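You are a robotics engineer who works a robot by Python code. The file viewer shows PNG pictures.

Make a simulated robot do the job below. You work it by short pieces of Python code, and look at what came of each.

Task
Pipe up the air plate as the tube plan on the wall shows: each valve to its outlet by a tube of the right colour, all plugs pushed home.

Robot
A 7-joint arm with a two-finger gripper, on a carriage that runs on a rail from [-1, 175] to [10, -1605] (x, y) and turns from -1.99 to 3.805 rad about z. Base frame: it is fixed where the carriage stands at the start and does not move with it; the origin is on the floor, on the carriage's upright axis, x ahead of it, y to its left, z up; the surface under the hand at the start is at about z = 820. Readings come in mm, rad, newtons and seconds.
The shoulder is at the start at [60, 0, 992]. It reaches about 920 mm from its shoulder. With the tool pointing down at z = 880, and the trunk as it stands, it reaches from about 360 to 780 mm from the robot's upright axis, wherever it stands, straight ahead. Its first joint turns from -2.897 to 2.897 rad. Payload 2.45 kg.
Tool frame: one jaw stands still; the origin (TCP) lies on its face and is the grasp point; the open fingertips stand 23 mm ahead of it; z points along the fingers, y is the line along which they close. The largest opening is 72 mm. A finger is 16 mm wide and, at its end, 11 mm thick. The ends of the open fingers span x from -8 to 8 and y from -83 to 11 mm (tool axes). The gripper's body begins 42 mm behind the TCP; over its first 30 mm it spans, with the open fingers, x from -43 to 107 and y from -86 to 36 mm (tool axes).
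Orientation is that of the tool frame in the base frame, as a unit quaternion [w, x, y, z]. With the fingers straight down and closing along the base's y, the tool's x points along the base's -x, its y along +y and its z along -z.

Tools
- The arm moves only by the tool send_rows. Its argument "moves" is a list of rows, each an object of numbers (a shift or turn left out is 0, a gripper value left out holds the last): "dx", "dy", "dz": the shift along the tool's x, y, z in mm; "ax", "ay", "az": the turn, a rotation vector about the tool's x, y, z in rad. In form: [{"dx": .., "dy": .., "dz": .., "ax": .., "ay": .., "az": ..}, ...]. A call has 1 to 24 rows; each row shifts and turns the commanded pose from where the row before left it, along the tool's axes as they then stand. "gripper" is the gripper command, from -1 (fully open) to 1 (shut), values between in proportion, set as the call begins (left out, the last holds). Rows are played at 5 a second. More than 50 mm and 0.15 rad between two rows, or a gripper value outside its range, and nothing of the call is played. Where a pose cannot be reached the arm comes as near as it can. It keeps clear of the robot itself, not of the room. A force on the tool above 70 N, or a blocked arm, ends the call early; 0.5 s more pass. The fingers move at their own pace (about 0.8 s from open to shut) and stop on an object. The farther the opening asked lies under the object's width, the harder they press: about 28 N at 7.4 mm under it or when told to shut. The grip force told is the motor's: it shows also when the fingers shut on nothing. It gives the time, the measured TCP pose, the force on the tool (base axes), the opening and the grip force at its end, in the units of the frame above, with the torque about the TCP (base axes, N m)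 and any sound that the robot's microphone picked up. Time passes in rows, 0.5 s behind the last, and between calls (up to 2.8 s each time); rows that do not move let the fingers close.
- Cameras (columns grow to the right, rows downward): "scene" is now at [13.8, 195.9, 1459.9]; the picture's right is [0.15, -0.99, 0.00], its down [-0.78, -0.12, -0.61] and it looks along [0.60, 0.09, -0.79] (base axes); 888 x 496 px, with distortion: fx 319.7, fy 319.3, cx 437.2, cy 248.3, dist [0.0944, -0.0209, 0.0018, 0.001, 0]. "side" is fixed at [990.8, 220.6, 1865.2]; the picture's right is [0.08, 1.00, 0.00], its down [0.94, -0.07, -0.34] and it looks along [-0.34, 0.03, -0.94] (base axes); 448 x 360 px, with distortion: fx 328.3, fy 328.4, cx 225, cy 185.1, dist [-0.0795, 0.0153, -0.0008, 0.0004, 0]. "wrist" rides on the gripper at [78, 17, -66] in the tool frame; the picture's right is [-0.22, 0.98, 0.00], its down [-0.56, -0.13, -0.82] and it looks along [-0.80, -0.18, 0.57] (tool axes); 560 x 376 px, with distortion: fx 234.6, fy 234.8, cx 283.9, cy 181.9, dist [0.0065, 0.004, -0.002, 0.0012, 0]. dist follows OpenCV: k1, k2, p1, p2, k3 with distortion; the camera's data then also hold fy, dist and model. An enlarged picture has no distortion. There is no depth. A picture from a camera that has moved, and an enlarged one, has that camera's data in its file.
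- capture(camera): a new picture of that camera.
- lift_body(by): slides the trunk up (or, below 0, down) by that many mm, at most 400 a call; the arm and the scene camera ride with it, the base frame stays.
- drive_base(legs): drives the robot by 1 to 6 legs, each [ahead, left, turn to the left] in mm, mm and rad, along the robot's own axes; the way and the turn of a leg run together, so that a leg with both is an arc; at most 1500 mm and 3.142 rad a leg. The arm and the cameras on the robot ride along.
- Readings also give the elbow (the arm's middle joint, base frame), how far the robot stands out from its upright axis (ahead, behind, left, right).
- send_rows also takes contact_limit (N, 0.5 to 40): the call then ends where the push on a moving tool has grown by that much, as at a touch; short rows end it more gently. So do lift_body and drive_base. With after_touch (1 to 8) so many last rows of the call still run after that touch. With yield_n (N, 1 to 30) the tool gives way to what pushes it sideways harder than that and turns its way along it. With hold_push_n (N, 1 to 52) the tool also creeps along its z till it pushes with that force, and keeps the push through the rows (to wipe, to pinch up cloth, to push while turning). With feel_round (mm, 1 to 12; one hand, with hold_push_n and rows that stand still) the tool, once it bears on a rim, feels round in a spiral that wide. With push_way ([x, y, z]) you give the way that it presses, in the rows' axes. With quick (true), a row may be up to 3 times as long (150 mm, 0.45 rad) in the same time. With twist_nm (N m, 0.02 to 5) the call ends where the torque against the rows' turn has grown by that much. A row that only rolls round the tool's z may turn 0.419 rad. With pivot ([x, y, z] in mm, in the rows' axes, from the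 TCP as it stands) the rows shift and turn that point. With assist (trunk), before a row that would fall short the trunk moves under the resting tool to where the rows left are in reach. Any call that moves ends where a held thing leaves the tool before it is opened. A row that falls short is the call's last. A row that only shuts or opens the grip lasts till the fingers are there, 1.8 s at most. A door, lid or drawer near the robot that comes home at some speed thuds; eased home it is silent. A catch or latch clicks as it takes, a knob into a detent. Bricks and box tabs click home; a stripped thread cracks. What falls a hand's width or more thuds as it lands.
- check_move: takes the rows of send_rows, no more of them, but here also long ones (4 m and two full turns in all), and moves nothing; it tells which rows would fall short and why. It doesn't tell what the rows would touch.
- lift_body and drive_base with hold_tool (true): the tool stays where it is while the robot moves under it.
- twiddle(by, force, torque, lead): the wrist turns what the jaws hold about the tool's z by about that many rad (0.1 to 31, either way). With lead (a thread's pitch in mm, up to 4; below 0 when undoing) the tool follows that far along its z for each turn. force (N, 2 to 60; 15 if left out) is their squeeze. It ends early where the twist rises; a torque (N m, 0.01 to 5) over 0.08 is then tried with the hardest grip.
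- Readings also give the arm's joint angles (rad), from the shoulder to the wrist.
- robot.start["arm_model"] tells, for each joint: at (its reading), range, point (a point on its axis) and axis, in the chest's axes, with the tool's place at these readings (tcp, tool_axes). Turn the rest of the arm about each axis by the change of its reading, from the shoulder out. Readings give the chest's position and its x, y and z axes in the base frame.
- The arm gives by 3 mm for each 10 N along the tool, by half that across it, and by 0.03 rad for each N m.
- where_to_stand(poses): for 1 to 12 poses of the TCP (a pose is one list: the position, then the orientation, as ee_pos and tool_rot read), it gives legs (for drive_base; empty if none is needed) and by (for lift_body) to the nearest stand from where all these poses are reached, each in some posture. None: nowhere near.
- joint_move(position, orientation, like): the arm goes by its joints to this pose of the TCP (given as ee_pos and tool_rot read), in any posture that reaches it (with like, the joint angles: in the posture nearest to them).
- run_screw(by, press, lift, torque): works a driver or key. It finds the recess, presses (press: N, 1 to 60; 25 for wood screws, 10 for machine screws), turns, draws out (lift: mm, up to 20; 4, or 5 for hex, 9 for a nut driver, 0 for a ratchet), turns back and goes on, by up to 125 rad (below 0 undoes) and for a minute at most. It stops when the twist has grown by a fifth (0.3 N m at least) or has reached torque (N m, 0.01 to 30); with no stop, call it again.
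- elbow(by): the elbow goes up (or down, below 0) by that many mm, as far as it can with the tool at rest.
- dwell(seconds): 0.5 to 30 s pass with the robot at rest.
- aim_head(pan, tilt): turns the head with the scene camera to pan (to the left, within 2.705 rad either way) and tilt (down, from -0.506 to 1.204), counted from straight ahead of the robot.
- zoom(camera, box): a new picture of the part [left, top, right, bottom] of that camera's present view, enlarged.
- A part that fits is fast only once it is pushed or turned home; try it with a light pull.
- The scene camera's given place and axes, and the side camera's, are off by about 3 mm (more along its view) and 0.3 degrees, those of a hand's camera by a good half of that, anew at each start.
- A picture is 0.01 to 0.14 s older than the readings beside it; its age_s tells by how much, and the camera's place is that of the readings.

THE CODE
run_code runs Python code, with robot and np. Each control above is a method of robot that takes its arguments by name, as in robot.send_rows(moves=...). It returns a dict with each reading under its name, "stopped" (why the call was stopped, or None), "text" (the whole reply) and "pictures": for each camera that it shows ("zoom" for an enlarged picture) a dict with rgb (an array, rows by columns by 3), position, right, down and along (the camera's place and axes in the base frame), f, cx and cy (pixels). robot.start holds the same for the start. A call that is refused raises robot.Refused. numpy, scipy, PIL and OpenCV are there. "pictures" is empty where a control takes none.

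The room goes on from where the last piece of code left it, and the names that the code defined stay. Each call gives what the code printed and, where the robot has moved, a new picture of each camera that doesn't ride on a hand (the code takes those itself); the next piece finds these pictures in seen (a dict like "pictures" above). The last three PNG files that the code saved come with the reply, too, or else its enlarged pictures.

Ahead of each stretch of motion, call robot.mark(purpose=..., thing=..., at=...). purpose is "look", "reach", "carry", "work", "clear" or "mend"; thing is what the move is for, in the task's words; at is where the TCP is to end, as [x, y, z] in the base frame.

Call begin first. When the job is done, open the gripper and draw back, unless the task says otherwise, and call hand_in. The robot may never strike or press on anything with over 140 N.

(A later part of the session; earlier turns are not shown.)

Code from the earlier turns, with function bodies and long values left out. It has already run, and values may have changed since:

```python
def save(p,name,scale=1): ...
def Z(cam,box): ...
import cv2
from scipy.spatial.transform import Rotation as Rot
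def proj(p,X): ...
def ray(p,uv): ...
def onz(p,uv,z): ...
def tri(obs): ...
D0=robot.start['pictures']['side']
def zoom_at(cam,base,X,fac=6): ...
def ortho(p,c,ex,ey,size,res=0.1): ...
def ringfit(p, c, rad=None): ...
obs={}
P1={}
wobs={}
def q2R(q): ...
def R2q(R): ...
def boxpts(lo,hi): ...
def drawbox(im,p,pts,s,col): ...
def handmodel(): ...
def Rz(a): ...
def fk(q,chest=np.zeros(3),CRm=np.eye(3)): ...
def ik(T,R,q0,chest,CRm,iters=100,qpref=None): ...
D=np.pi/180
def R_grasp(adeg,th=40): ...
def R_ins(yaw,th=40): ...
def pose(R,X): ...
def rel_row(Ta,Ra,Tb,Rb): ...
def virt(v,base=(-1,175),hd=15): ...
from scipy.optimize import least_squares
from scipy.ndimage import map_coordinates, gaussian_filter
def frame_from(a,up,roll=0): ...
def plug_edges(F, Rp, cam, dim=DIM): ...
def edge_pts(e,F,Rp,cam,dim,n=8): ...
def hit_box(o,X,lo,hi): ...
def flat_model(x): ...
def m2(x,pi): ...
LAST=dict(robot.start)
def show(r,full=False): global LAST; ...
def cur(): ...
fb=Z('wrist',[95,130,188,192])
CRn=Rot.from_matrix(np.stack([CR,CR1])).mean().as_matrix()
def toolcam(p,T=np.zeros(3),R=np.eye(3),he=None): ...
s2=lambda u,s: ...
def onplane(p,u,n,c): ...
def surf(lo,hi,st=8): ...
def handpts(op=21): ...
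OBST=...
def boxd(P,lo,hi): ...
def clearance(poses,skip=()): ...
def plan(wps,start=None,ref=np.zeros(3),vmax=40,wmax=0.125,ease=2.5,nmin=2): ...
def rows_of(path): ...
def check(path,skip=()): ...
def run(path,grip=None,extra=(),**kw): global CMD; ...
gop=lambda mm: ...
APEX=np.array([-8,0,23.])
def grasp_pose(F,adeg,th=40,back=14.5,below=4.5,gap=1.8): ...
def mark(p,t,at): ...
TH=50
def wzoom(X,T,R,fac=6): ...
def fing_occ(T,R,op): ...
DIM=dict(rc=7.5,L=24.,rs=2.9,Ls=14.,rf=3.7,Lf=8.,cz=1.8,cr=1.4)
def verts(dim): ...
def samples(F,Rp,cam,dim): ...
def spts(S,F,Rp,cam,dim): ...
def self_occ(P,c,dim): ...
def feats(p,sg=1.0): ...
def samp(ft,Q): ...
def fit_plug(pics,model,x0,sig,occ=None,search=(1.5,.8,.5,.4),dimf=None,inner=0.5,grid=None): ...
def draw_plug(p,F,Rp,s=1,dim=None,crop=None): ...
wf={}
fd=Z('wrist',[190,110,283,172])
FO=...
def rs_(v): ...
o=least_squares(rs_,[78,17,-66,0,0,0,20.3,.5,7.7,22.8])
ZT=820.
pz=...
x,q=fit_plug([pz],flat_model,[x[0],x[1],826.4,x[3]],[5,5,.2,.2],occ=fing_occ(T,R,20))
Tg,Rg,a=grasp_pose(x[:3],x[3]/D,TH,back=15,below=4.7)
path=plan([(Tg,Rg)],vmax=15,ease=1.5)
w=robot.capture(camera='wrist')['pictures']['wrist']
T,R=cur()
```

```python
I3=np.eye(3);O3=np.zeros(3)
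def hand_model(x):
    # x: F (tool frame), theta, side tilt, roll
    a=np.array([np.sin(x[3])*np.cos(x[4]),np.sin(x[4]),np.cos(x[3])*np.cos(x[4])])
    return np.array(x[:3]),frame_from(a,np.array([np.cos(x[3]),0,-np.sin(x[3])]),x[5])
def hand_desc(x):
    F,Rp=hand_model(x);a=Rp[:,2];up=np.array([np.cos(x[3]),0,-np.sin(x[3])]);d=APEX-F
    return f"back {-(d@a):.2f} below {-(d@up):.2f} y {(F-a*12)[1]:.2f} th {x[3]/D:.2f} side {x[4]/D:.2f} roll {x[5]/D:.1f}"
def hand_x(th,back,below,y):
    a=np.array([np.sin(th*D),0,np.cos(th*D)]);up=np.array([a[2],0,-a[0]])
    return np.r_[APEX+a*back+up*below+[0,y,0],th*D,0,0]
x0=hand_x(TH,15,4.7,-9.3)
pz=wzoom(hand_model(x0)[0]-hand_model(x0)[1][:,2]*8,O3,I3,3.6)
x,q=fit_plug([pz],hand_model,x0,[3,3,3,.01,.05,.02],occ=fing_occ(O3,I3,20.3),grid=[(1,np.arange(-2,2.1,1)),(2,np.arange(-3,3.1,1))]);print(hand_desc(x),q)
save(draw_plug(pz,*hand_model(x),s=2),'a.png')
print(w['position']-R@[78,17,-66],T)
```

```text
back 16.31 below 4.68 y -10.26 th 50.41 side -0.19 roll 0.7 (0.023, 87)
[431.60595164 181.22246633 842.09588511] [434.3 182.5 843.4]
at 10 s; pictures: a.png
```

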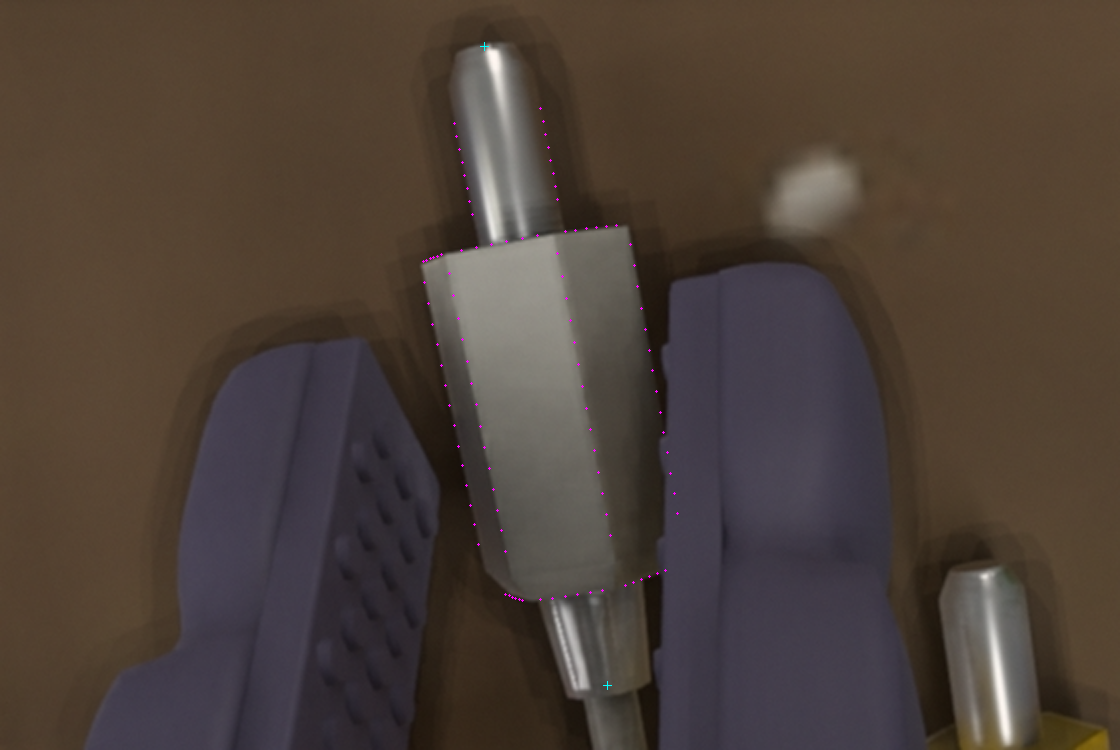

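```python
r=robot.send_rows(moves=[{}],gripper=1);show(r)
def inhand(x0,wide=False,name='a.png',fac=3.6):
    F,Rp=hand_model(x0);pz=wzoom(F-Rp[:,2]*8,O3,I3,fac);best=None
    for roll in ([0,30] if wide else [x0[5]/D]):
        xx=np.array(x0,float);xx[5]=roll*D
        if wide: xx[1]=-7.3 if roll==0 else -6.4
        x,q=fit_plug([pz],hand_model,xx,[2,1,2,.05,.02,.15],occ=fing_occ(O3,I3,LAST['gripper_width']),grid=[(1,np.arange(-1,1.1,.5)),(2,np.arange(-2,2.1,.7))])
        print('  inhand',hand_desc(x),q)
        sc=q[0]/q[1]
        if best is None or sc<best[0]: best=(sc,x)
    x=best[1]
    if name: save(draw_plug(pz,*hand_model(x),s=1.5),name)
    return x
XH=inhand(x,True)
```

```text
clock 11.1 | pos [434.1, 182.2, 843.9] | force [1.0, -0.4, -1.2] | torque [0.01, -0.02, 0.0] | width 13.7 | force 27.8 | joint angles [0.262, 0.773, 0.068, 1.901, -0.433, 1.374, -0.347] | elbow [370.1, 169.9, 1255.4] | chest position [-0.6, 172.6, 992.1]
    None ['mean force: [-0.08, 0.13, -0.2]', "joints allow a turn about the tool's z of: [5.585, -3.142]"]
  inhand back 16.47 below 4.93 y -7.15 th 51.97 side -0.84 roll -0.6 (0.026, 66)
  inhand back 16.43 below 5.14 y -7.11 th 51.88 side -0.71 roll 18.0 (0.042, 46)
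at 11 s; pictures: scene, side, a.png
```

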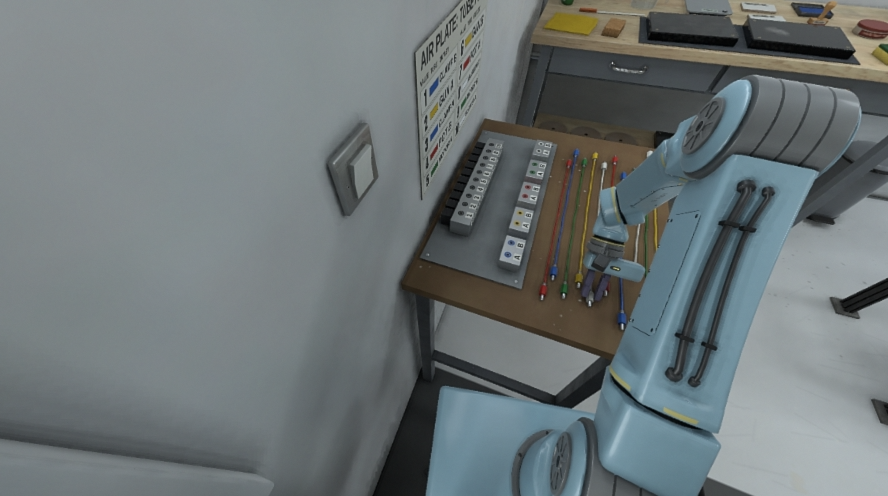

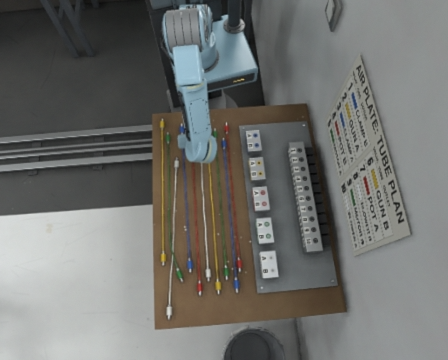

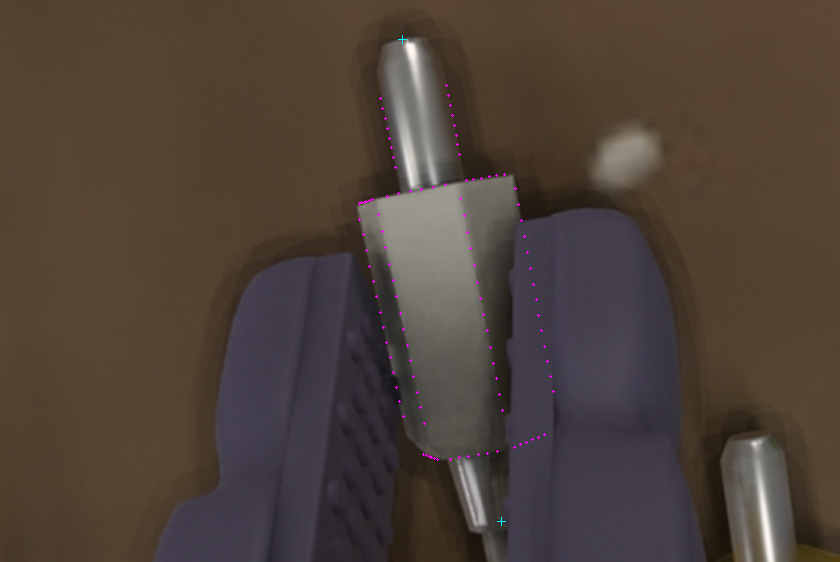

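```python
def at_plug(X,R,xh=None):
    F,Rp=hand_model(XH if xh is None else xh);return np.array(X,float)-R@F,R
def held():
    T,R=cur();F,Rp=hand_model(XH);return T+R@F,R@Rp[:,2]
F0,_=held();T,R=cur()
wps=[at_plug(F0+[0,0,50],Rot.from_rotvec([0,-8*D,0]).as_matrix()@R),at_plug([470,175,1130],R_ins(0,TH))]
path=plan(wps,ref=hand_model(XH)[0],vmax=32,wmax=.11);check(path)
mark('carry','white tube to BLOWER B',path[-1][0])
r=run(path)
w=robot.capture(camera='wrist')['pictures']['wrist'];save(w,'a.png',1.5)
```

```text
rows 18 clear {'fing': (1.0, 'table'), 'body': (29.7, 'table'), 'cam': (119.1, 'table')} | every row is in reach
clock 14.9 | pos [454.3, 180.5, 1155.0] | force [0.4, 0.0, 0.1] | torque [0.02, 0.04, 0.01] | width 13.7 | force 28.0 | joint angles [0.225, -0.201, -0.005, 2.281, 0.082, 0.227, -0.206] | elbow [15.7, 185.5, 1397.2] | chest position [-0.6, 172.6, 992.1]
    None ["joints allow a turn about the tool's z of: [4.712, -4.014]"]
   err [ 1.6 -1.8  0.2] [0.57 0.35 0.39]
at 15 s; pictures: scene, side, a.png
```

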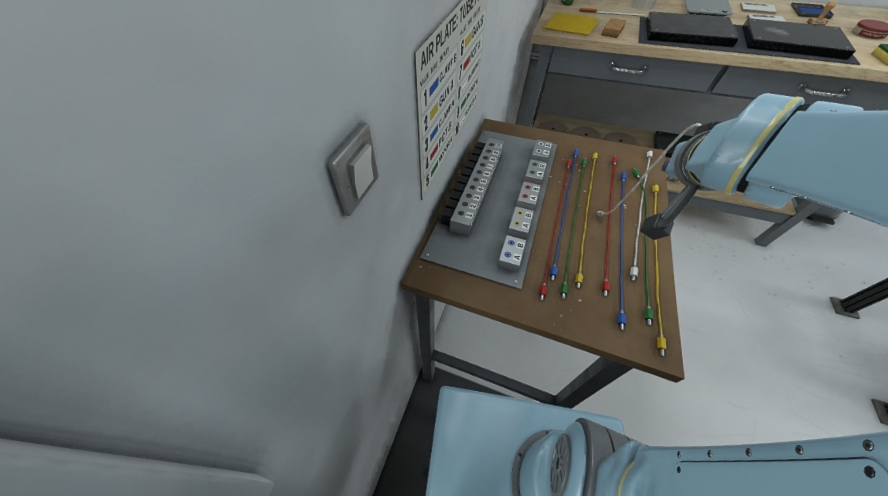

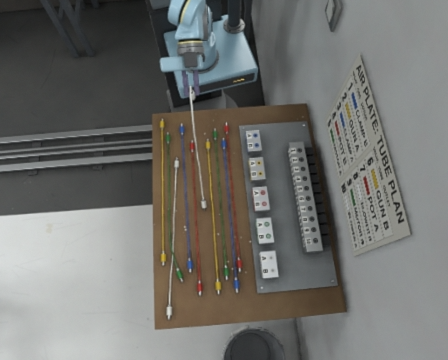

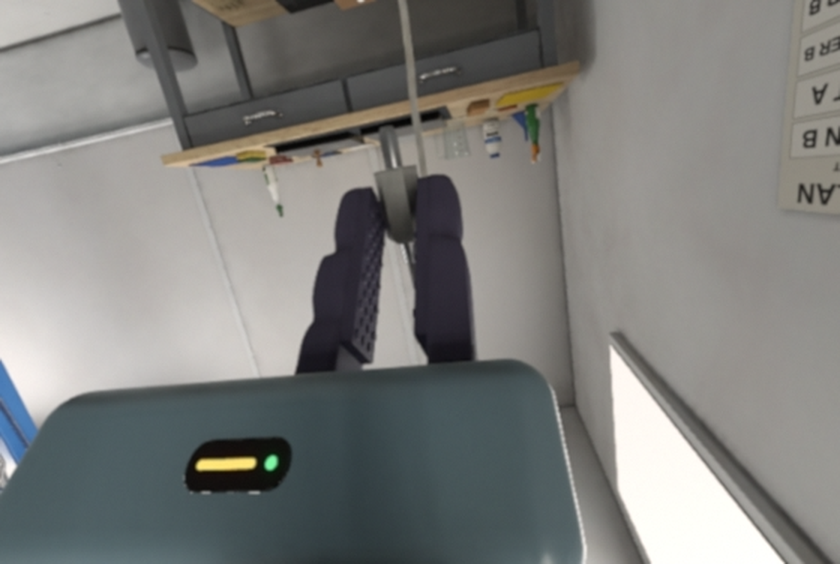

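```python
S,Dd=seen['scene'],seen['side']
print(tri([(S,(600,214)),(Dd,(204,205))]))
a_=Z('scene',[570,100,740,240]);save(a_,'a.png',1.5)
b_=Z('side',[150,70,250,220]);save(b_,'b.png',2)
pts=[]
for u in [(610,211),(625,201),(640,184),(655,162),(670,144),(685,130),(697,124)]:
    print(onplane(S,u,[0,1,0],176).round(0))
XH2=inhand(XH,name='c.png')
```

```text
(array([678.75247529, 175.54575587, 834.12464061]), [0.22, 0.22])
[620. 176. 902.]
[572. 176. 978.]
[ 554.  176. 1038.]
[ 554.  176. 1088.]
[ 544.  176. 1130.]
[ 526.  176. 1166.]
[ 501.  176. 1190.]
  inhand back 16.47 below 3.55 y -7.32 th 53.33 side -0.51 roll -1.6 (0.05, 77)
at 16 s; pictures: a.png, b.png, c.png
```

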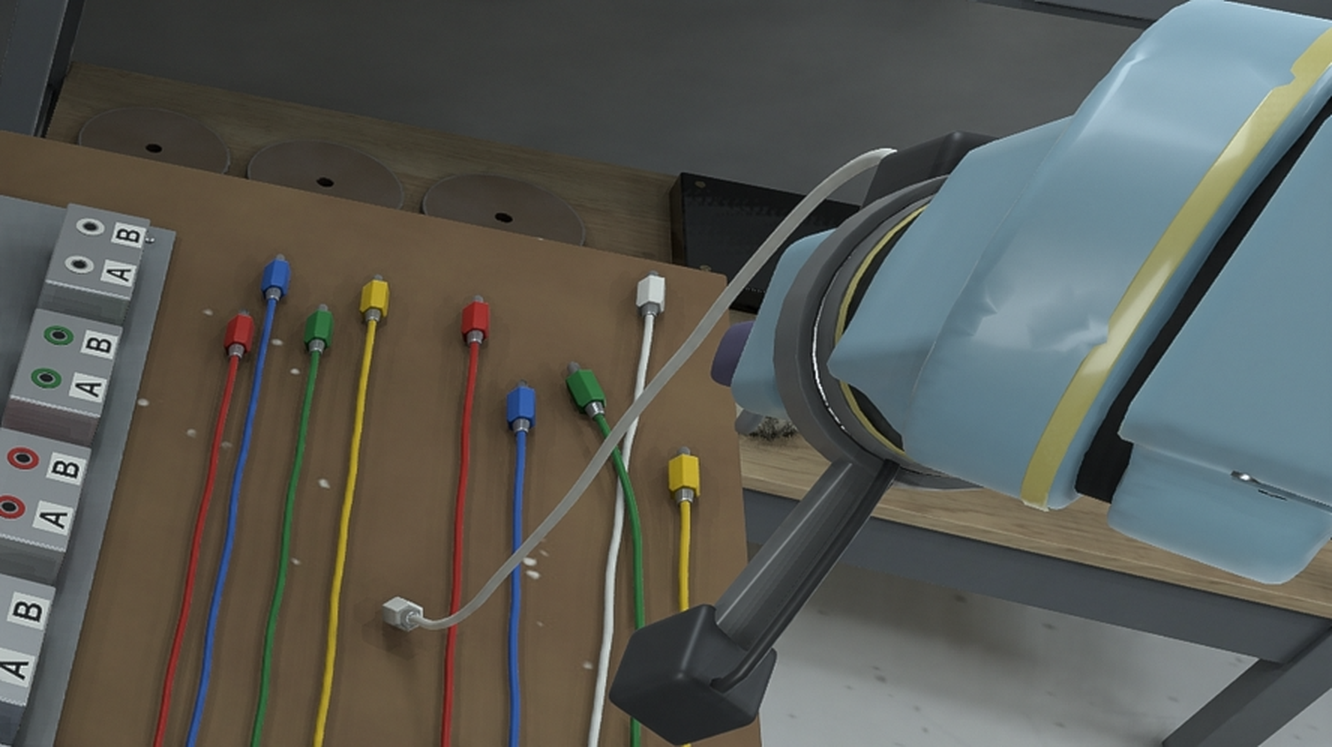

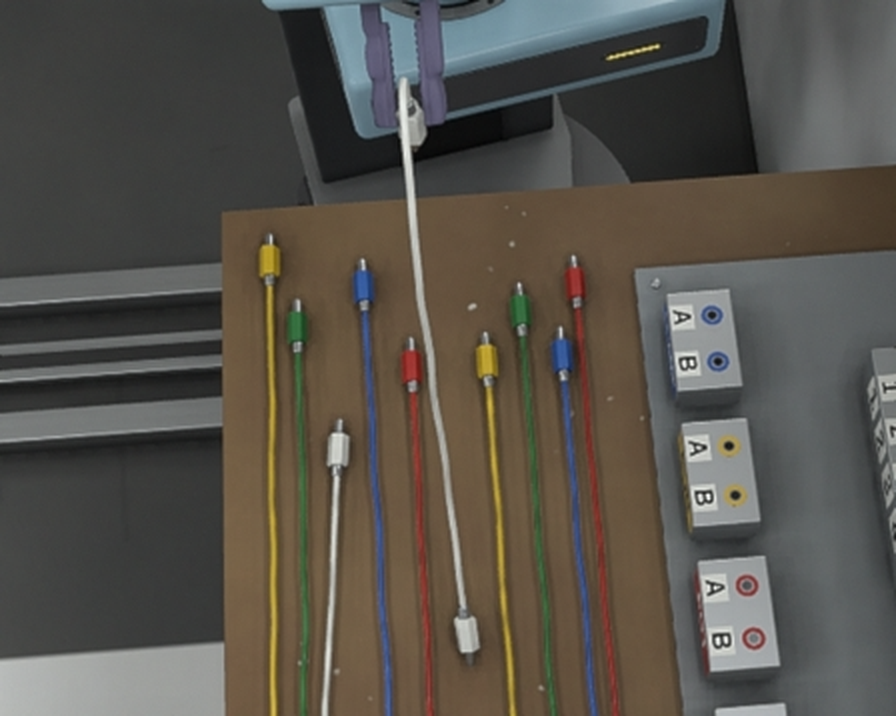

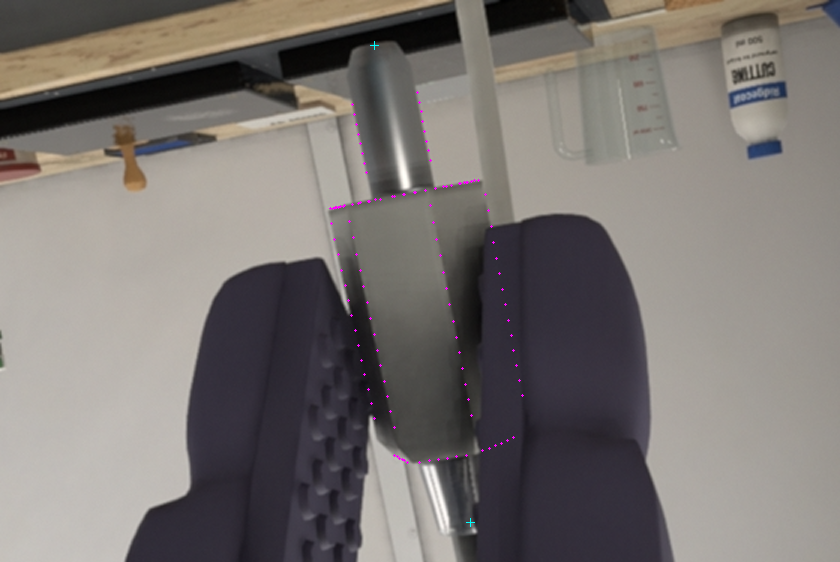

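```python
def radial(p,c):
    im=ortho(p,c,[1,0,0],[0,1,0],(24,24),0.04).astype(float);n=im.shape[0]
    yy,xx=np.mgrid[:n,:n]-(n-1)/2;rr=np.round(np.hypot(xx,yy)).astype(int)
    pr=np.stack([np.bincount(rr.ravel(),im[...,c].ravel())/np.bincount(rr.ravel()) for c in range(3)],1)[:290]
    g=np.linalg.norm(np.gradient(gaussian_filter(pr,(2,0)),axis=0),axis=1)
    return [round(i*.04,2) for i in range(20,285) if g[i]==g[i-15:i+15].max() and g[i]>.5]
for k in ['v1','v3','bA','yA','rA','gA']:
    p,u=obs[k][0];print(k,'scene',radial(p,onz(p,u,P1[k][2])),end=' ')
    p,u=obs[k][1];print('side',radial(p,onz(p,u,P1[k][2])),end=' ')
    if k in wobs: p,u=wobs[k];print('wrist',radial(p,onz(p,u,P1[k][2])),end='')
    print()
XH=np.array(hand_x(50.3,16.45,4.8,-7.15));XH[4]=-.5*D
Rw=R_ins(-6,TH)
wps=[at_plug([600,228,1172],R_ins(8,TH)),at_plug([750,222,1165],R_ins(6,TH)),at_plug([840,245,1090],R_ins(2,TH)),at_plug([890,345,975],R_ins(-4,TH)),at_plug(P1['wB']+[-4,0,48],Rw)]
path=plan(wps,ref=hand_model(XH)[0],vmax=32,wmax=.11);check(path)
print([round(np.linalg.norm(t-r[:,2]*181.6-[58,185,992])) for t,r in path])
```

```text
code28:5: RuntimeWarning: invalid value encountered in divide
  pr=np.stack([np.bincount(rr.ravel(),im[...,c].ravel())/np.bincount(rr.ravel()) for c in range(3)],1)[:290]
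v1 scene [3.52, 4.68, 8.0] side [3.44, 4.76, 7.96] 
v3 scene [3.52, 4.68, 8.04] side [3.48, 4.72, 7.96] wrist [3.48, 4.72, 7.92]
bA scene [3.52, 4.68, 8.0] side [3.44, 4.8, 8.0] 
yA scene [3.52, 8.2] side [3.44, 8.04] wrist [3.48, 4.64, 8.0]
rA scene [3.52, 4.6, 8.08] side [3.56, 4.8, 7.96] wrist [3.44, 4.72, 7.96]
gA scene [3.48, 4.56, 8.08] side [3.56, 4.8, 7.92] wrist [3.36, 4.64, 8.0]
rows 24 clear {'fing': (51.9, 'wblk'), 'body': (86.2, 'wblk'), 'cam': (38.8, 'gblk')} | every row is in reach
[381, 386, 401, 426, 452, 478, 503, 526, 550, 574, 599, 623, 642, 654, 664, 672, 680, 687, 694, 701, 708, 714, 719, 721, 722]
at 16 s; pictures: scene, side
```

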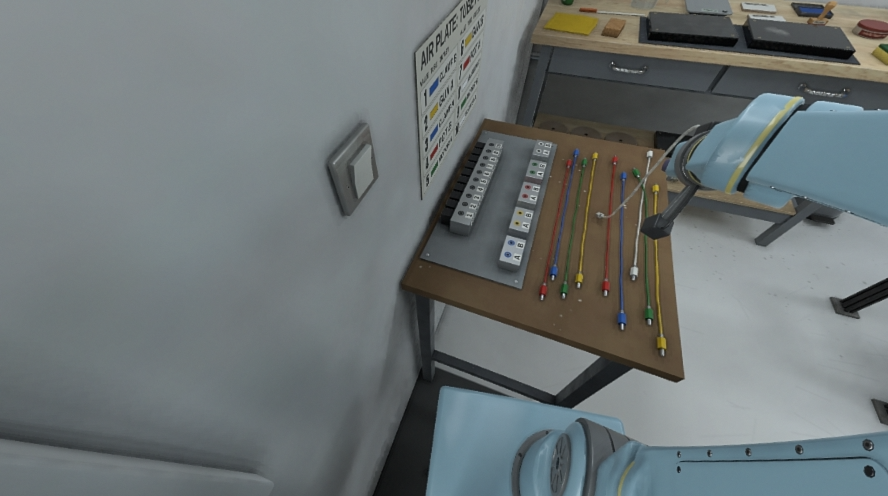

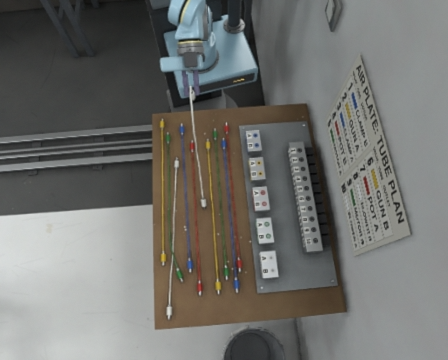

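```python
mark('carry','white tube to BLOWER B',path[-1][0])
r=run(path)
w=robot.capture(camera='wrist')['pictures']['wrist'];save(w,'a.png',2)
save(Z('side',[150,150,330,330]),'b.png',2.5)
```

```text
clock 21.1 | pos [886.6, 377.8, 929.5] | force [0.7, 0.8, -0.7] | torque [0.02, 0.0, -0.01] | width 13.7 | force 28.2 | joint angles [-0.187, 1.265, -0.41, 0.569, -0.19, 0.621, 0.393] | elbow [427.3, 325.4, 1080.9] | chest position [-0.5, 172.6, 992.1]
    None ["joints allow a turn about the tool's z of: [2.967, -3.665]"]
   err [ 1.6 -2.2 -0.7] [-0.44 -0.23 -0.14]
at 21 s; pictures: scene, side, a.png, b.png
```

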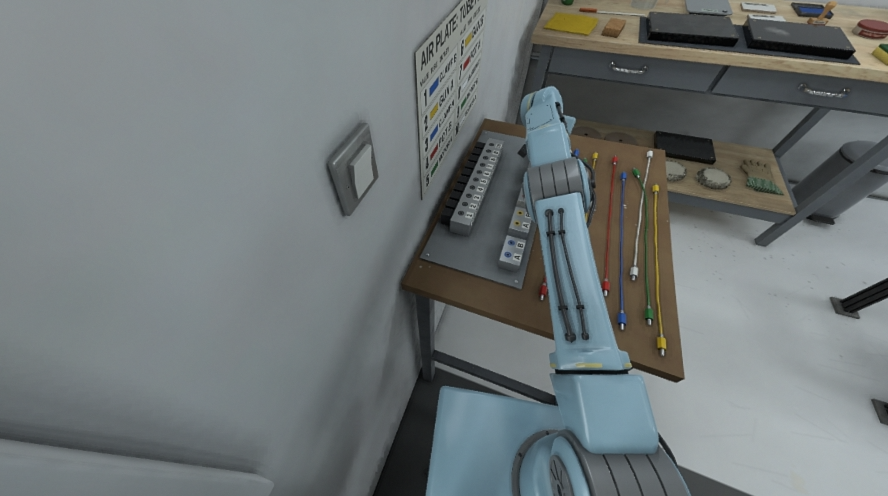

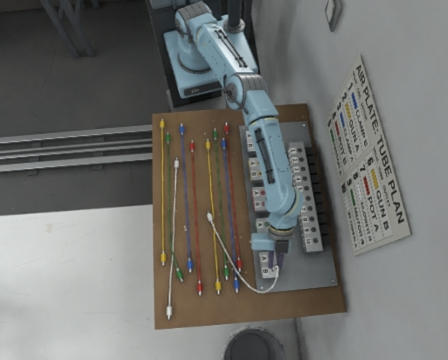

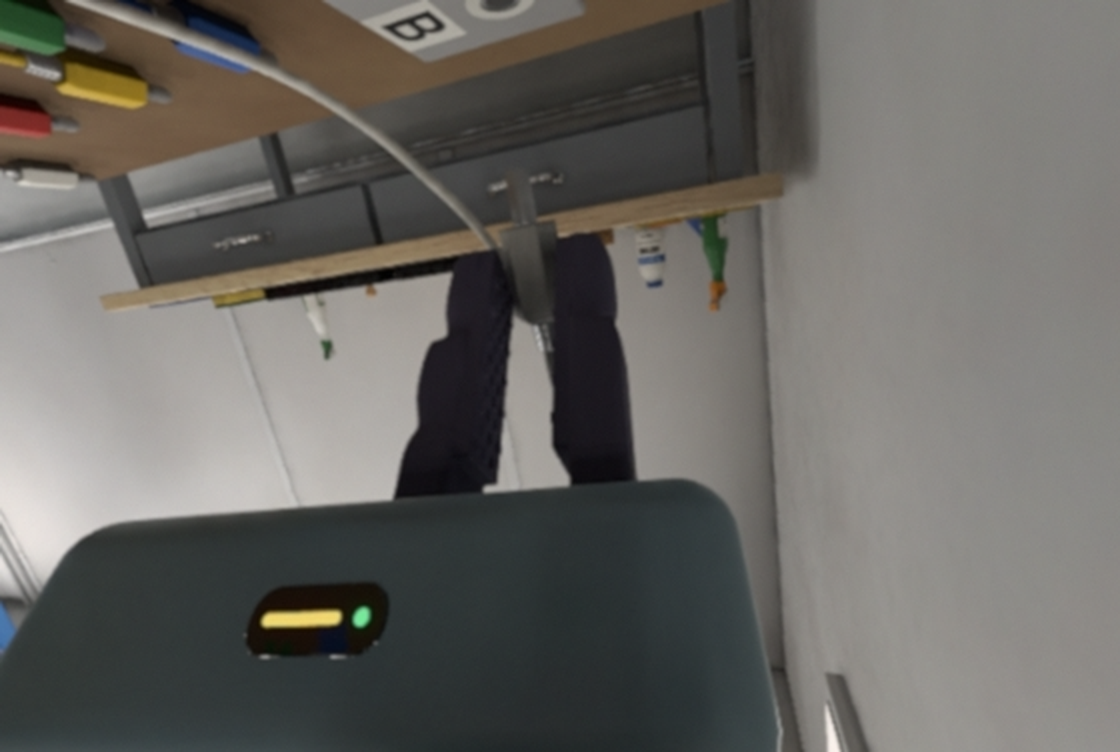

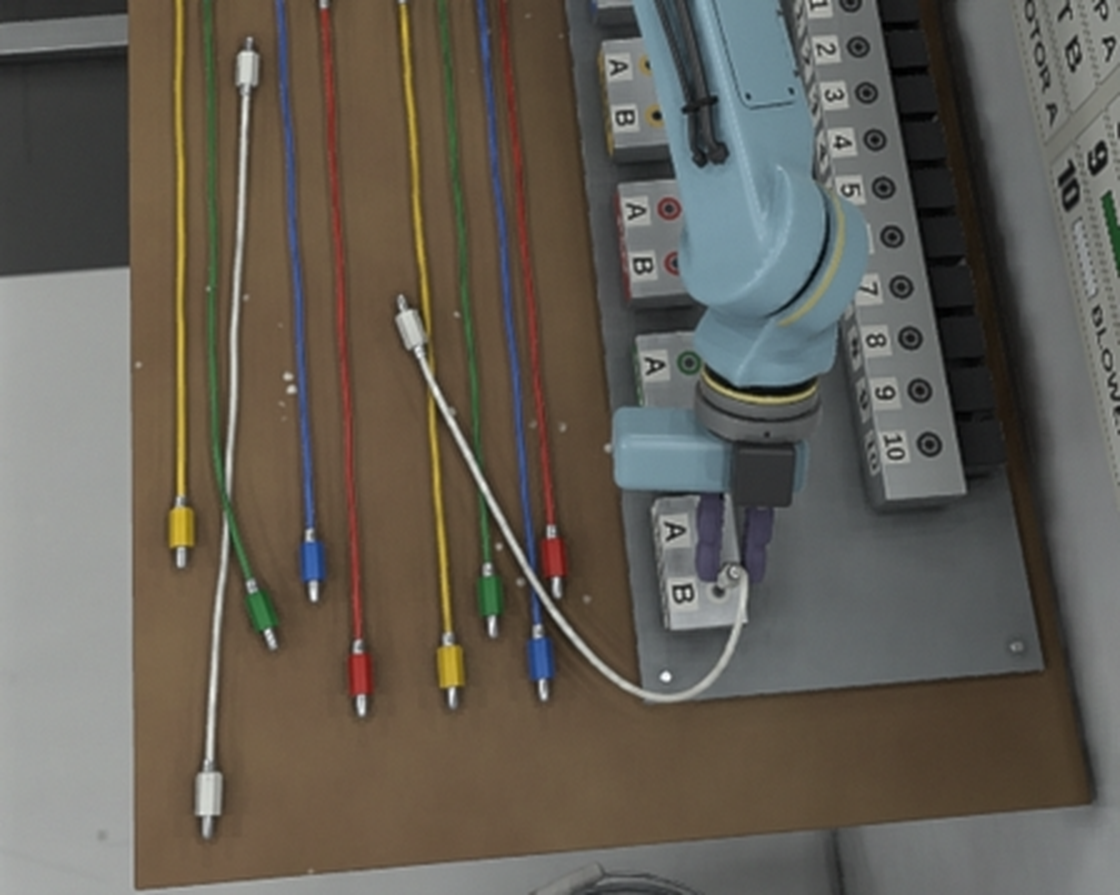

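```python
# regular layout of the ports
vk=['v%d'%i for i in range(1,11)];ok_=[c+s for c in 'byrgw' for s in 'AB']
ux=np.array([np.cos(.0068),np.sin(.0068),0])
PORT={}
c0=np.mean([P1[k] for k in vk],0)
for i,k in enumerate(vk): PORT[k]=c0+ux*34*(i-4.5)
c1=np.mean([P1[k] for k in ok_],0)
for i,k in enumerate(ok_): PORT[k]=c1+ux*(105*(i//2-2)+38*(i%2-.5))
print(c0,c1,max(np.abs(PORT[k]-P1[k]).max() for k in P1))
DW=np.array([0,-2.,-2.])
def ring_pts(c,r,n=72):
    t=np.arange(n)*2*np.pi/n;e=np.c_[np.cos(t),np.sin(t),0*t];return c+r*e,np.c_[-e[:,1],e[:,0],0*t]
def fit_rings(pics,keys,d0,sig=(3,3,1.0),occ=None,radii=(3.5,8.0),grid=True,draw=None):
    d=np.array(d0,float);d0=d.copy();fts=[feats(p,.8) for p in pics];wf_=np.array([1,1,1.])
    def geom(d,pi,r):
        p=pics[pi];X,t=ring_pts(PORT[keys[pi]]+d,r);uv=proj(p,X);tv=proj(p,X+.1*t)-uv;tv/=np.linalg.norm(tv,axis=1)[:,None]
        nv=np.stack([-tv[:,1],tv[:,0]],1);H,W=p['rgb'].shape[:2];ok=(uv[:,0]>6)&(uv[:,0]<W-6)&(uv[:,1]>6)&(uv[:,1]<H-6)
        if occ: ok&=~occ(p['position'],X)
        ppm=np.abs(((proj(p,X+.1*np.c_[t[:,1],-t[:,0],0*t[:,0]])-uv)*nv).sum(1))*10
        return uv,nv,ok,ppm
    if grid:
        p=pics[0];v=PORT[keys[0]]+d-p['position'];v/=np.linalg.norm(v);e1=np.cross(v,[0,0,1]);e1/=np.linalg.norm(e1);e2=np.cross(e1,v);best=(-1,d)
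        for a in np.arange(-6,6.1,.4):
            for b in np.arange(-4,4.1,.3):
                dd=d0+a*e1+b*e2;sc=0
                for pi in range(len(pics)):
                    for r in radii:
                        uv,nv,ok,ppm=geom(dd,pi,r);g=np.linalg.norm(samp(fts[pi],uv[::2]+3*nv[::2])-samp(fts[pi],uv[::2]-3*nv[::2]),axis=1);sc+=(np.minimum(g,.4)*ok[::2]).sum()
                if sc>best[0]: best=(sc,dd)
        d=best[1]
    for sr in (.7,.5,.4,.4):
        M=[]
        for pi in range(len(pics)):
            for r in radii:
                uv,nv,ok,ppm=geom(d,pi,r);h=np.maximum(sr*ppm,2.5)+.75;s=np.arange(-12,12.01,.25)
                g=samp(fts[pi],uv[:,None]+s[None,:,None]*nv[:,None]);gm=np.linalg.norm(g[:,6:]-g[:,:-6],axis=-1);ss=s[3:-3]
                if True:
                    lin=np.exp(g[...,2]);gm=np.sqrt((g[:,6:,0]-g[:,:-6,0])**2+(g[:,6:,1]-g[:,:-6,1])**2+((lin[:,6:]-lin[:,:-6])/lin.mean(1)[:,None])**2)
                gm=np.where(np.abs(ss)[None]<=h[:,None],gm,0);j=gm.argmax(1);gj=gm[np.arange(len(j)),j];ok&=(np.abs(ss[j])<h-.3)&(gj>.015)
                M.append((pi,r,ok,uv+ss[j][:,None]*nv,nv,np.minimum(gj/.05,1)))
        def res(d): return np.concatenate([(w*((proj(pics[pi],ring_pts(PORT[keys[pi]]+d,r)[0])-m)*nv).sum(1))[ok]/1.5 for pi,r,ok,m,nv,w in M])
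        def f(d):
            rr=res(d);return np.r_[np.sign(rr)*np.sqrt(2*np.log1p(.5*rr**2)),(d-d0)/np.array(sig)]
        o=least_squares(f,d);d=o.x
    rr=res(d)
    if draw is not None:
        for pi,p in enumerate(pics):
            im=p['rgb'].copy();im=np.clip(im*(130/np.percentile(im,70)),0,255).astype(np.uint8)
            for r in radii:
                for u in proj(p,ring_pts(PORT[keys[pi]]+d,r,24)[0]): cv2.circle(im,(int(round(u[0])),int(round(u[1]))),1,(255,0,255),-1)
            draw.append(im)
    return d,(round(float(np.median(np.abs(rr))*1.5),2),len(rr),np.sqrt(np.diag(np.linalg.inv(o.jac.T@o.jac))).round(2).tolist())
T,R=cur();dr=[]
pz=wzoom(PORT['wB']+DW,T,R)
d,q=fit_rings([pz],['wB'],DW,draw=dr);print(d.round(2),q);save(dr[0],'a.png',2)
F,a=held();print('F-port',(F-PORT['wB']-d).round(2),a.round(3))
```

```text
[676.11976724 509.25374154 872.46363885] [676.82820102 369.4829714  857.0545218 ] 0.4146377923258342
[ 3.5  -1.39 -1.75] (0.76, 74, [0.67, 0.23, 0.29])
F-port [-5.61 -1.06 49.25] [-0.002 -0.016 -1.   ]
at 21 s; pictures: a.png
```

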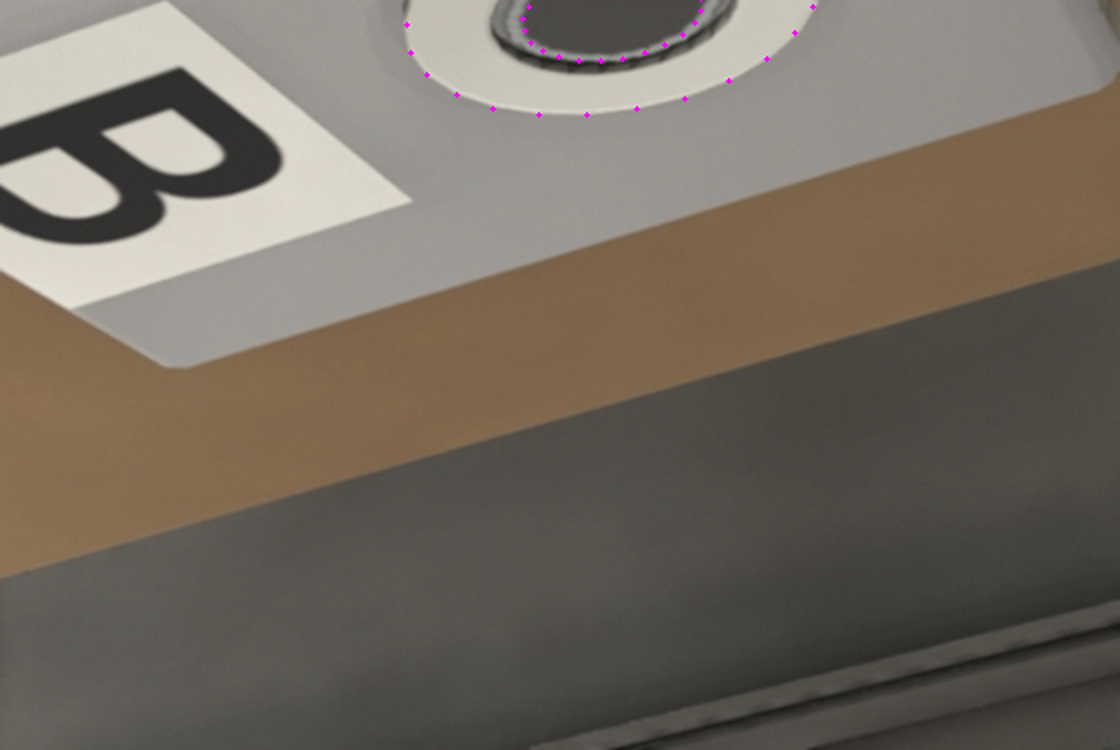

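```python
def align_R(R,yaw=None):
    # turn the tool so that the held plug is upright
    a=R@hand_model(XH)[1][:,2];v=np.cross(a,[0,0,-1.]);n=np.linalg.norm(v)
    return Rot.from_rotvec(v/max(n,1e-9)*np.arcsin(n)).as_matrix()@R
T,R=cur()
path=plan([at_plug(PORT['wB']+d+[0,0,24],align_R(R))],vmax=12,ease=1.5);check(path)
r=run(path)
T,R=cur();dr=[]
pz=wzoom(PORT['wB']+d,T,R)
d,q=fit_rings([pz],['wB'],d,draw=dr);print(d.round(2),q);save(dr[0],'a.png',2)
F,a=held();print('F-port',(F-PORT['wB']-d).round(2),a.round(3))
x=inhand(XH,name='b.png')
save(zoom_at('side',D0,PORT['wB']),'c.png',2.5)
```

```text
rows 4 clear {'fing': (25.9, 'wblk'), 'body': (59.7, 'wblk'), 'cam': (17.0, 'gblk')} | every row is in reach
clock 22.3 | pos [890.6, 376.6, 906.1] | force [0.2, 0.4, 0.4] | torque [-0.03, 0.02, -0.02] | width 13.7 | force 28.3 | joint angles [-0.175, 1.318, -0.408, 0.52, -0.182, 0.614, 0.417] | elbow [435.4, 319.5, 1060.6] | chest position [-0.6, 172.6, 992.1]
    None ["joints allow a turn about the tool's z of: [2.967, -3.665]"]
   err [-1.6 -1.9  1.7] [ 0.12  0.17 -0.28]
[ 0.4  -1.09  0.5 ] (0.75, 134, [0.38, 0.13, 0.1])
F-port [ 1.42 -2.2  23.43] [-0.003  0.002 -1.   ]
  inhand back 16.55 below 2.33 y -7.27 th 56.47 side -0.42 roll -4.3 (0.059, 77)
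at 22 s; pictures: scene, side, a.png, b.png, c.png
```

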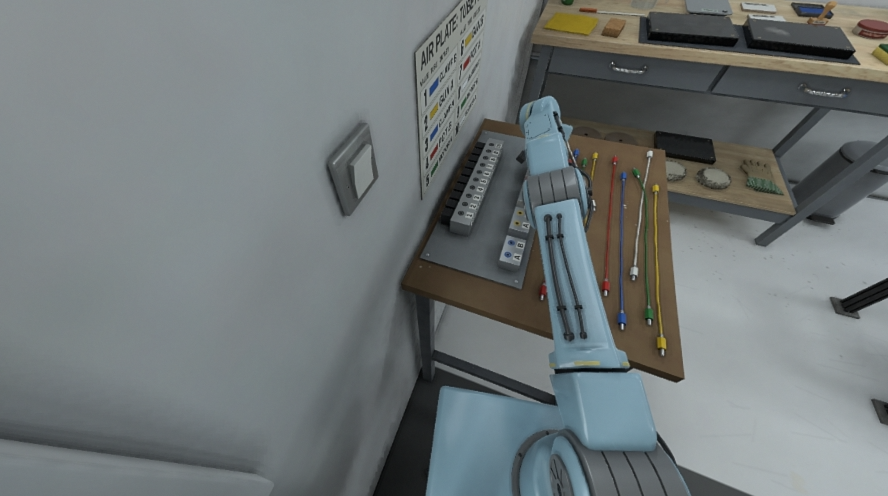

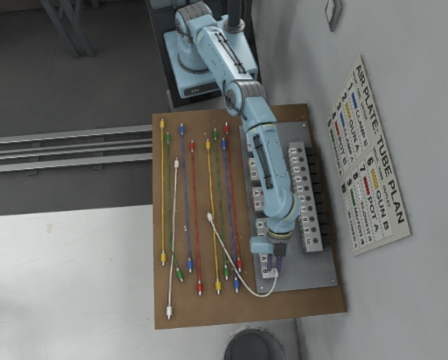

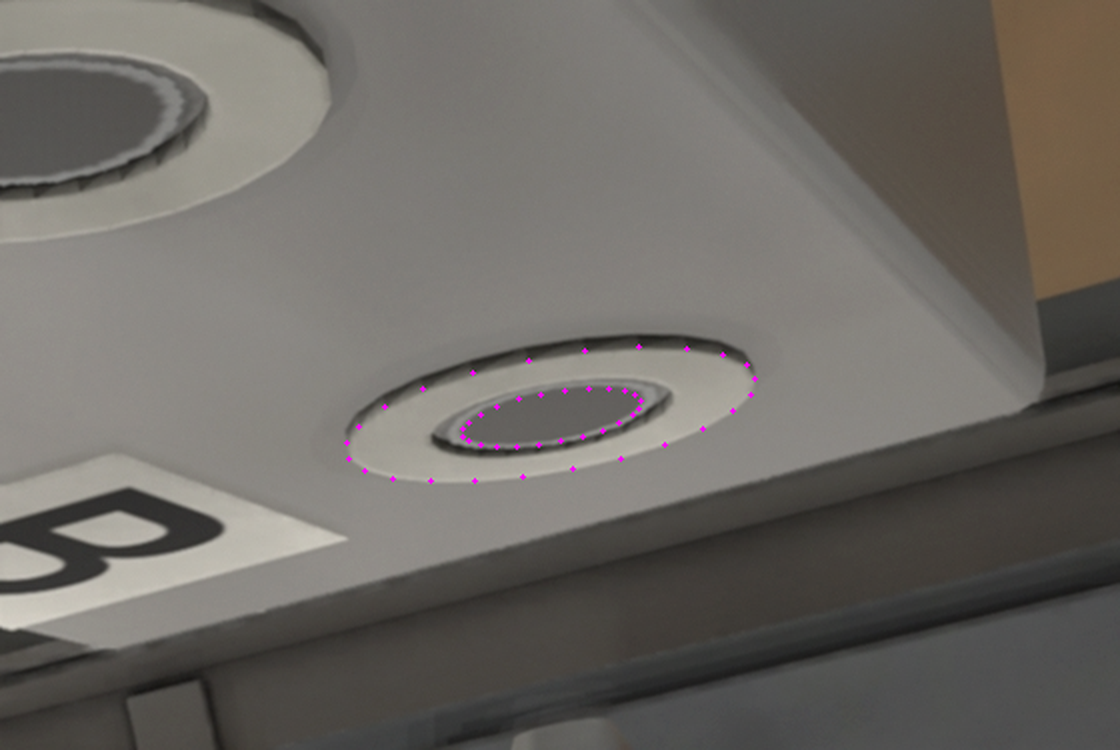

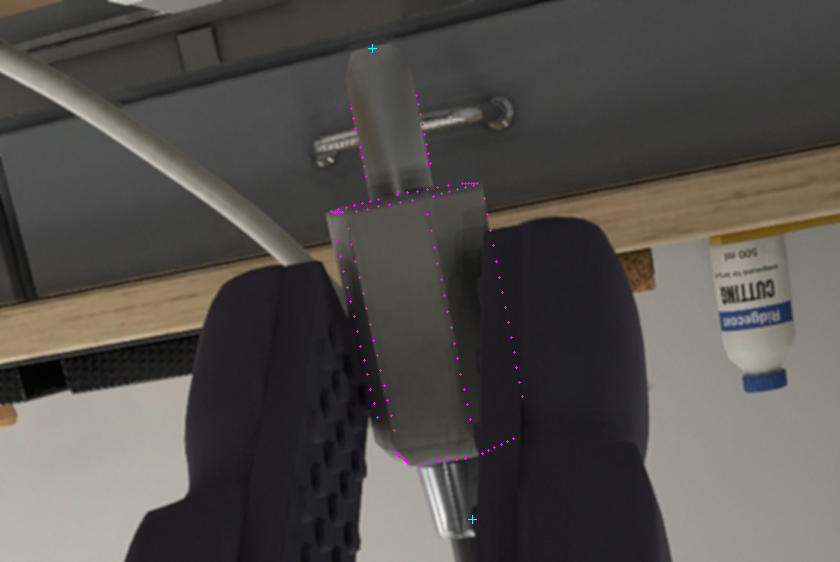

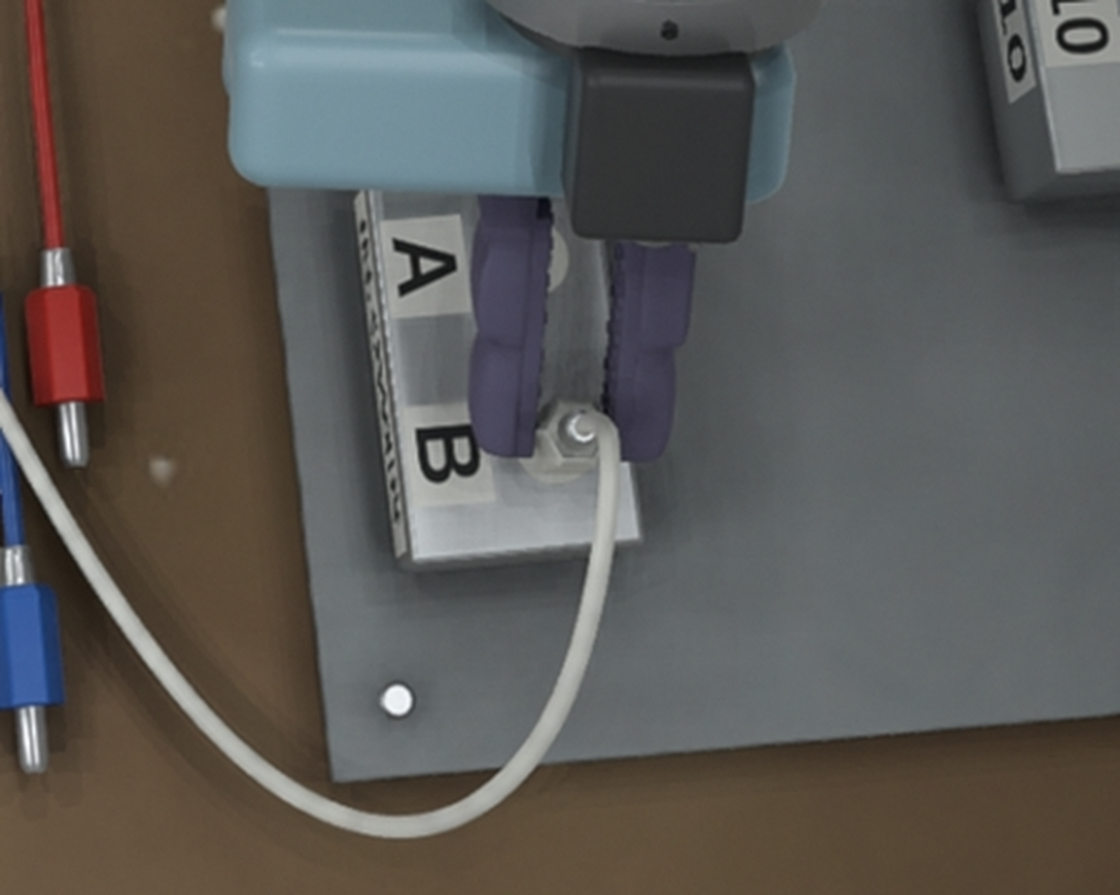

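```python
def fit_rings(pics,keys,d0,sig=(3,3,1.5),occ=None,grid=True,draw=None):
    d=np.array(d0,float);d0=d.copy();fts=[feats(p,.8) for p in pics];RR=((3.5,-.15),(8.0,0.))
    def geom(d,pi,r,hh):
        p=pics[pi];c=PORT[keys[pi]]+d+[0,0,hh];X,t=ring_pts(c,r);uv=proj(p,X);tv=proj(p,X+.1*t)-uv;tv/=np.linalg.norm(tv,axis=1)[:,None]
        nv=np.stack([-tv[:,1],tv[:,0]],1);H,W=p['rgb'].shape[:2];ok=(uv[:,0]>6)&(uv[:,0]<W-6)&(uv[:,1]>6)&(uv[:,1]<H-6)
        v=(c-p['position'])[:2];v/=np.linalg.norm(v)
        if r>5: ok&=((X-c)[:,:2]@v)/r>-.15
        if occ: ok&=~occ(p['position'],X)
        ppm=np.abs(((proj(p,X+.1*np.c_[t[:,1],-t[:,0],0*t[:,0]])-uv)*nv).sum(1))*10
        return uv,nv,ok,ppm
    if grid:
        p=pics[0];v=PORT[keys[0]]+d-p['position'];v/=np.linalg.norm(v);e1=np.cross(v,[0,0,1]);e1/=np.linalg.norm(e1);e2=np.cross(e1,v);best=(-1,d)
        for a in np.arange(-6,6.1,.4):
            for b in np.arange(-4.5,4.6,.3):
                dd=d0+a*e1+b*e2;sc=0
                for r,hh in RR:
                    uv,nv,ok,ppm=geom(dd,0,r,hh);g=np.linalg.norm(samp(fts[0],uv[::2]+3*nv[::2])-samp(fts[0],uv[::2]-3*nv[::2]),axis=1);sc+=(np.minimum(g,.4)*ok[::2]).sum()
                if sc>best[0]: best=(sc,dd)
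        d=best[1]
        if len(pics)>1:
            v=PORT[keys[0]]+d-p['position'];v/=np.linalg.norm(v);best=(-1,d)
            for a in np.arange(-6,6.1,.25):
                dd=d+a*v;sc=0
                for pi in range(len(pics)):
                    for r,hh in RR:
                        uv,nv,ok,ppm=geom(dd,pi,r,hh);g=np.linalg.norm(samp(fts[pi],uv+2*nv)-samp(fts[pi],uv-2*nv),axis=1);sc+=(np.minimum(g,.4)*ok).sum()
                if sc>best[0]: best=(sc,dd)
            d=best[1]
    for sr in (.6,.4,.35,.35):
        M=[]
        for pi in range(len(pics)):
            for r,hh in RR:
                uv,nv,ok,ppm=geom(d,pi,r,hh);h=np.minimum(np.maximum(sr*ppm,2.0)+.75,11);s=np.arange(-12,12.01,.25)
                g=samp(fts[pi],uv[:,None]+s[None,:,None]*nv[:,None]);ss=s[3:-3]
                lin=np.exp(g[...,2]);gm=np.sqrt((g[:,6:,0]-g[:,:-6,0])**2+(g[:,6:,1]-g[:,:-6,1])**2+((lin[:,6:]-lin[:,:-6])/lin.mean(1)[:,None])**2)
                gm=np.where(np.abs(ss)[None]<=h[:,None],gm,0);j=gm.argmax(1);gj=gm[np.arange(len(j)),j];ok&=(np.abs(ss[j])<h-.3)&(gj>.015)
                M.append((pi,r,hh,ok,uv+ss[j][:,None]*nv,nv,np.minimum(gj/.05,1)))
        def res(d): return np.concatenate([(w*((proj(pics[pi],ring_pts(PORT[keys[pi]]+d+[0,0,hh],r)[0])-m)*nv).sum(1))[ok]/1.5 for pi,r,hh,ok,m,nv,w in M])
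        def f(d):
            rr=res(d);return np.r_[np.sign(rr)*np.sqrt(2*np.log1p(.5*rr**2)),(d-d0)/np.array(sig)]
        o=least_squares(f,d);d=o.x
    rr=res(d)
    if draw is not None:
        for pi,p in enumerate(pics):
            im=p['rgb'].copy();im=np.clip(im*(130/np.percentile(im,70)),0,255).astype(np.uint8)
            for r,hh in RR:
                for u in proj(p,ring_pts(PORT[keys[pi]]+d+[0,0,hh],r,24)[0]): cv2.circle(im,(int(round(u[0])),int(round(u[1]))),1,(255,0,255),-1)
            draw.append(im)
    return d,(round(float(np.median(np.abs(rr))*1.5),2),len(rr),np.sqrt(np.diag(np.linalg.inv(o.jac.T@o.jac))).round(2).tolist())
T,R=cur();dr=[]
pA=wzoom(PORT['wA']+d,T,R)
d1,q=fit_rings([pz],['wB'],d);print(d1.round(2),q)
d2,q=fit_rings([pz,pA],['wB','wA'],d,draw=dr);print(d2.round(2),q);save(np.hstack(dr),'a.png',1.4)
F,a=held();print('F-port',(F-PORT['wB']-d2).round(2),a.round(3))
```

```text
[ 1.12 -1.3   0.37] (0.49, 100, [0.47, 0.16, 0.12])
[ 0.69 -1.2   0.49] (0.74, 196, [0.1, 0.05, 0.04])
F-port [ 1.13 -2.09 23.43] [-0.003  0.002 -1.   ]
at 22 s; pictures: a.png
```

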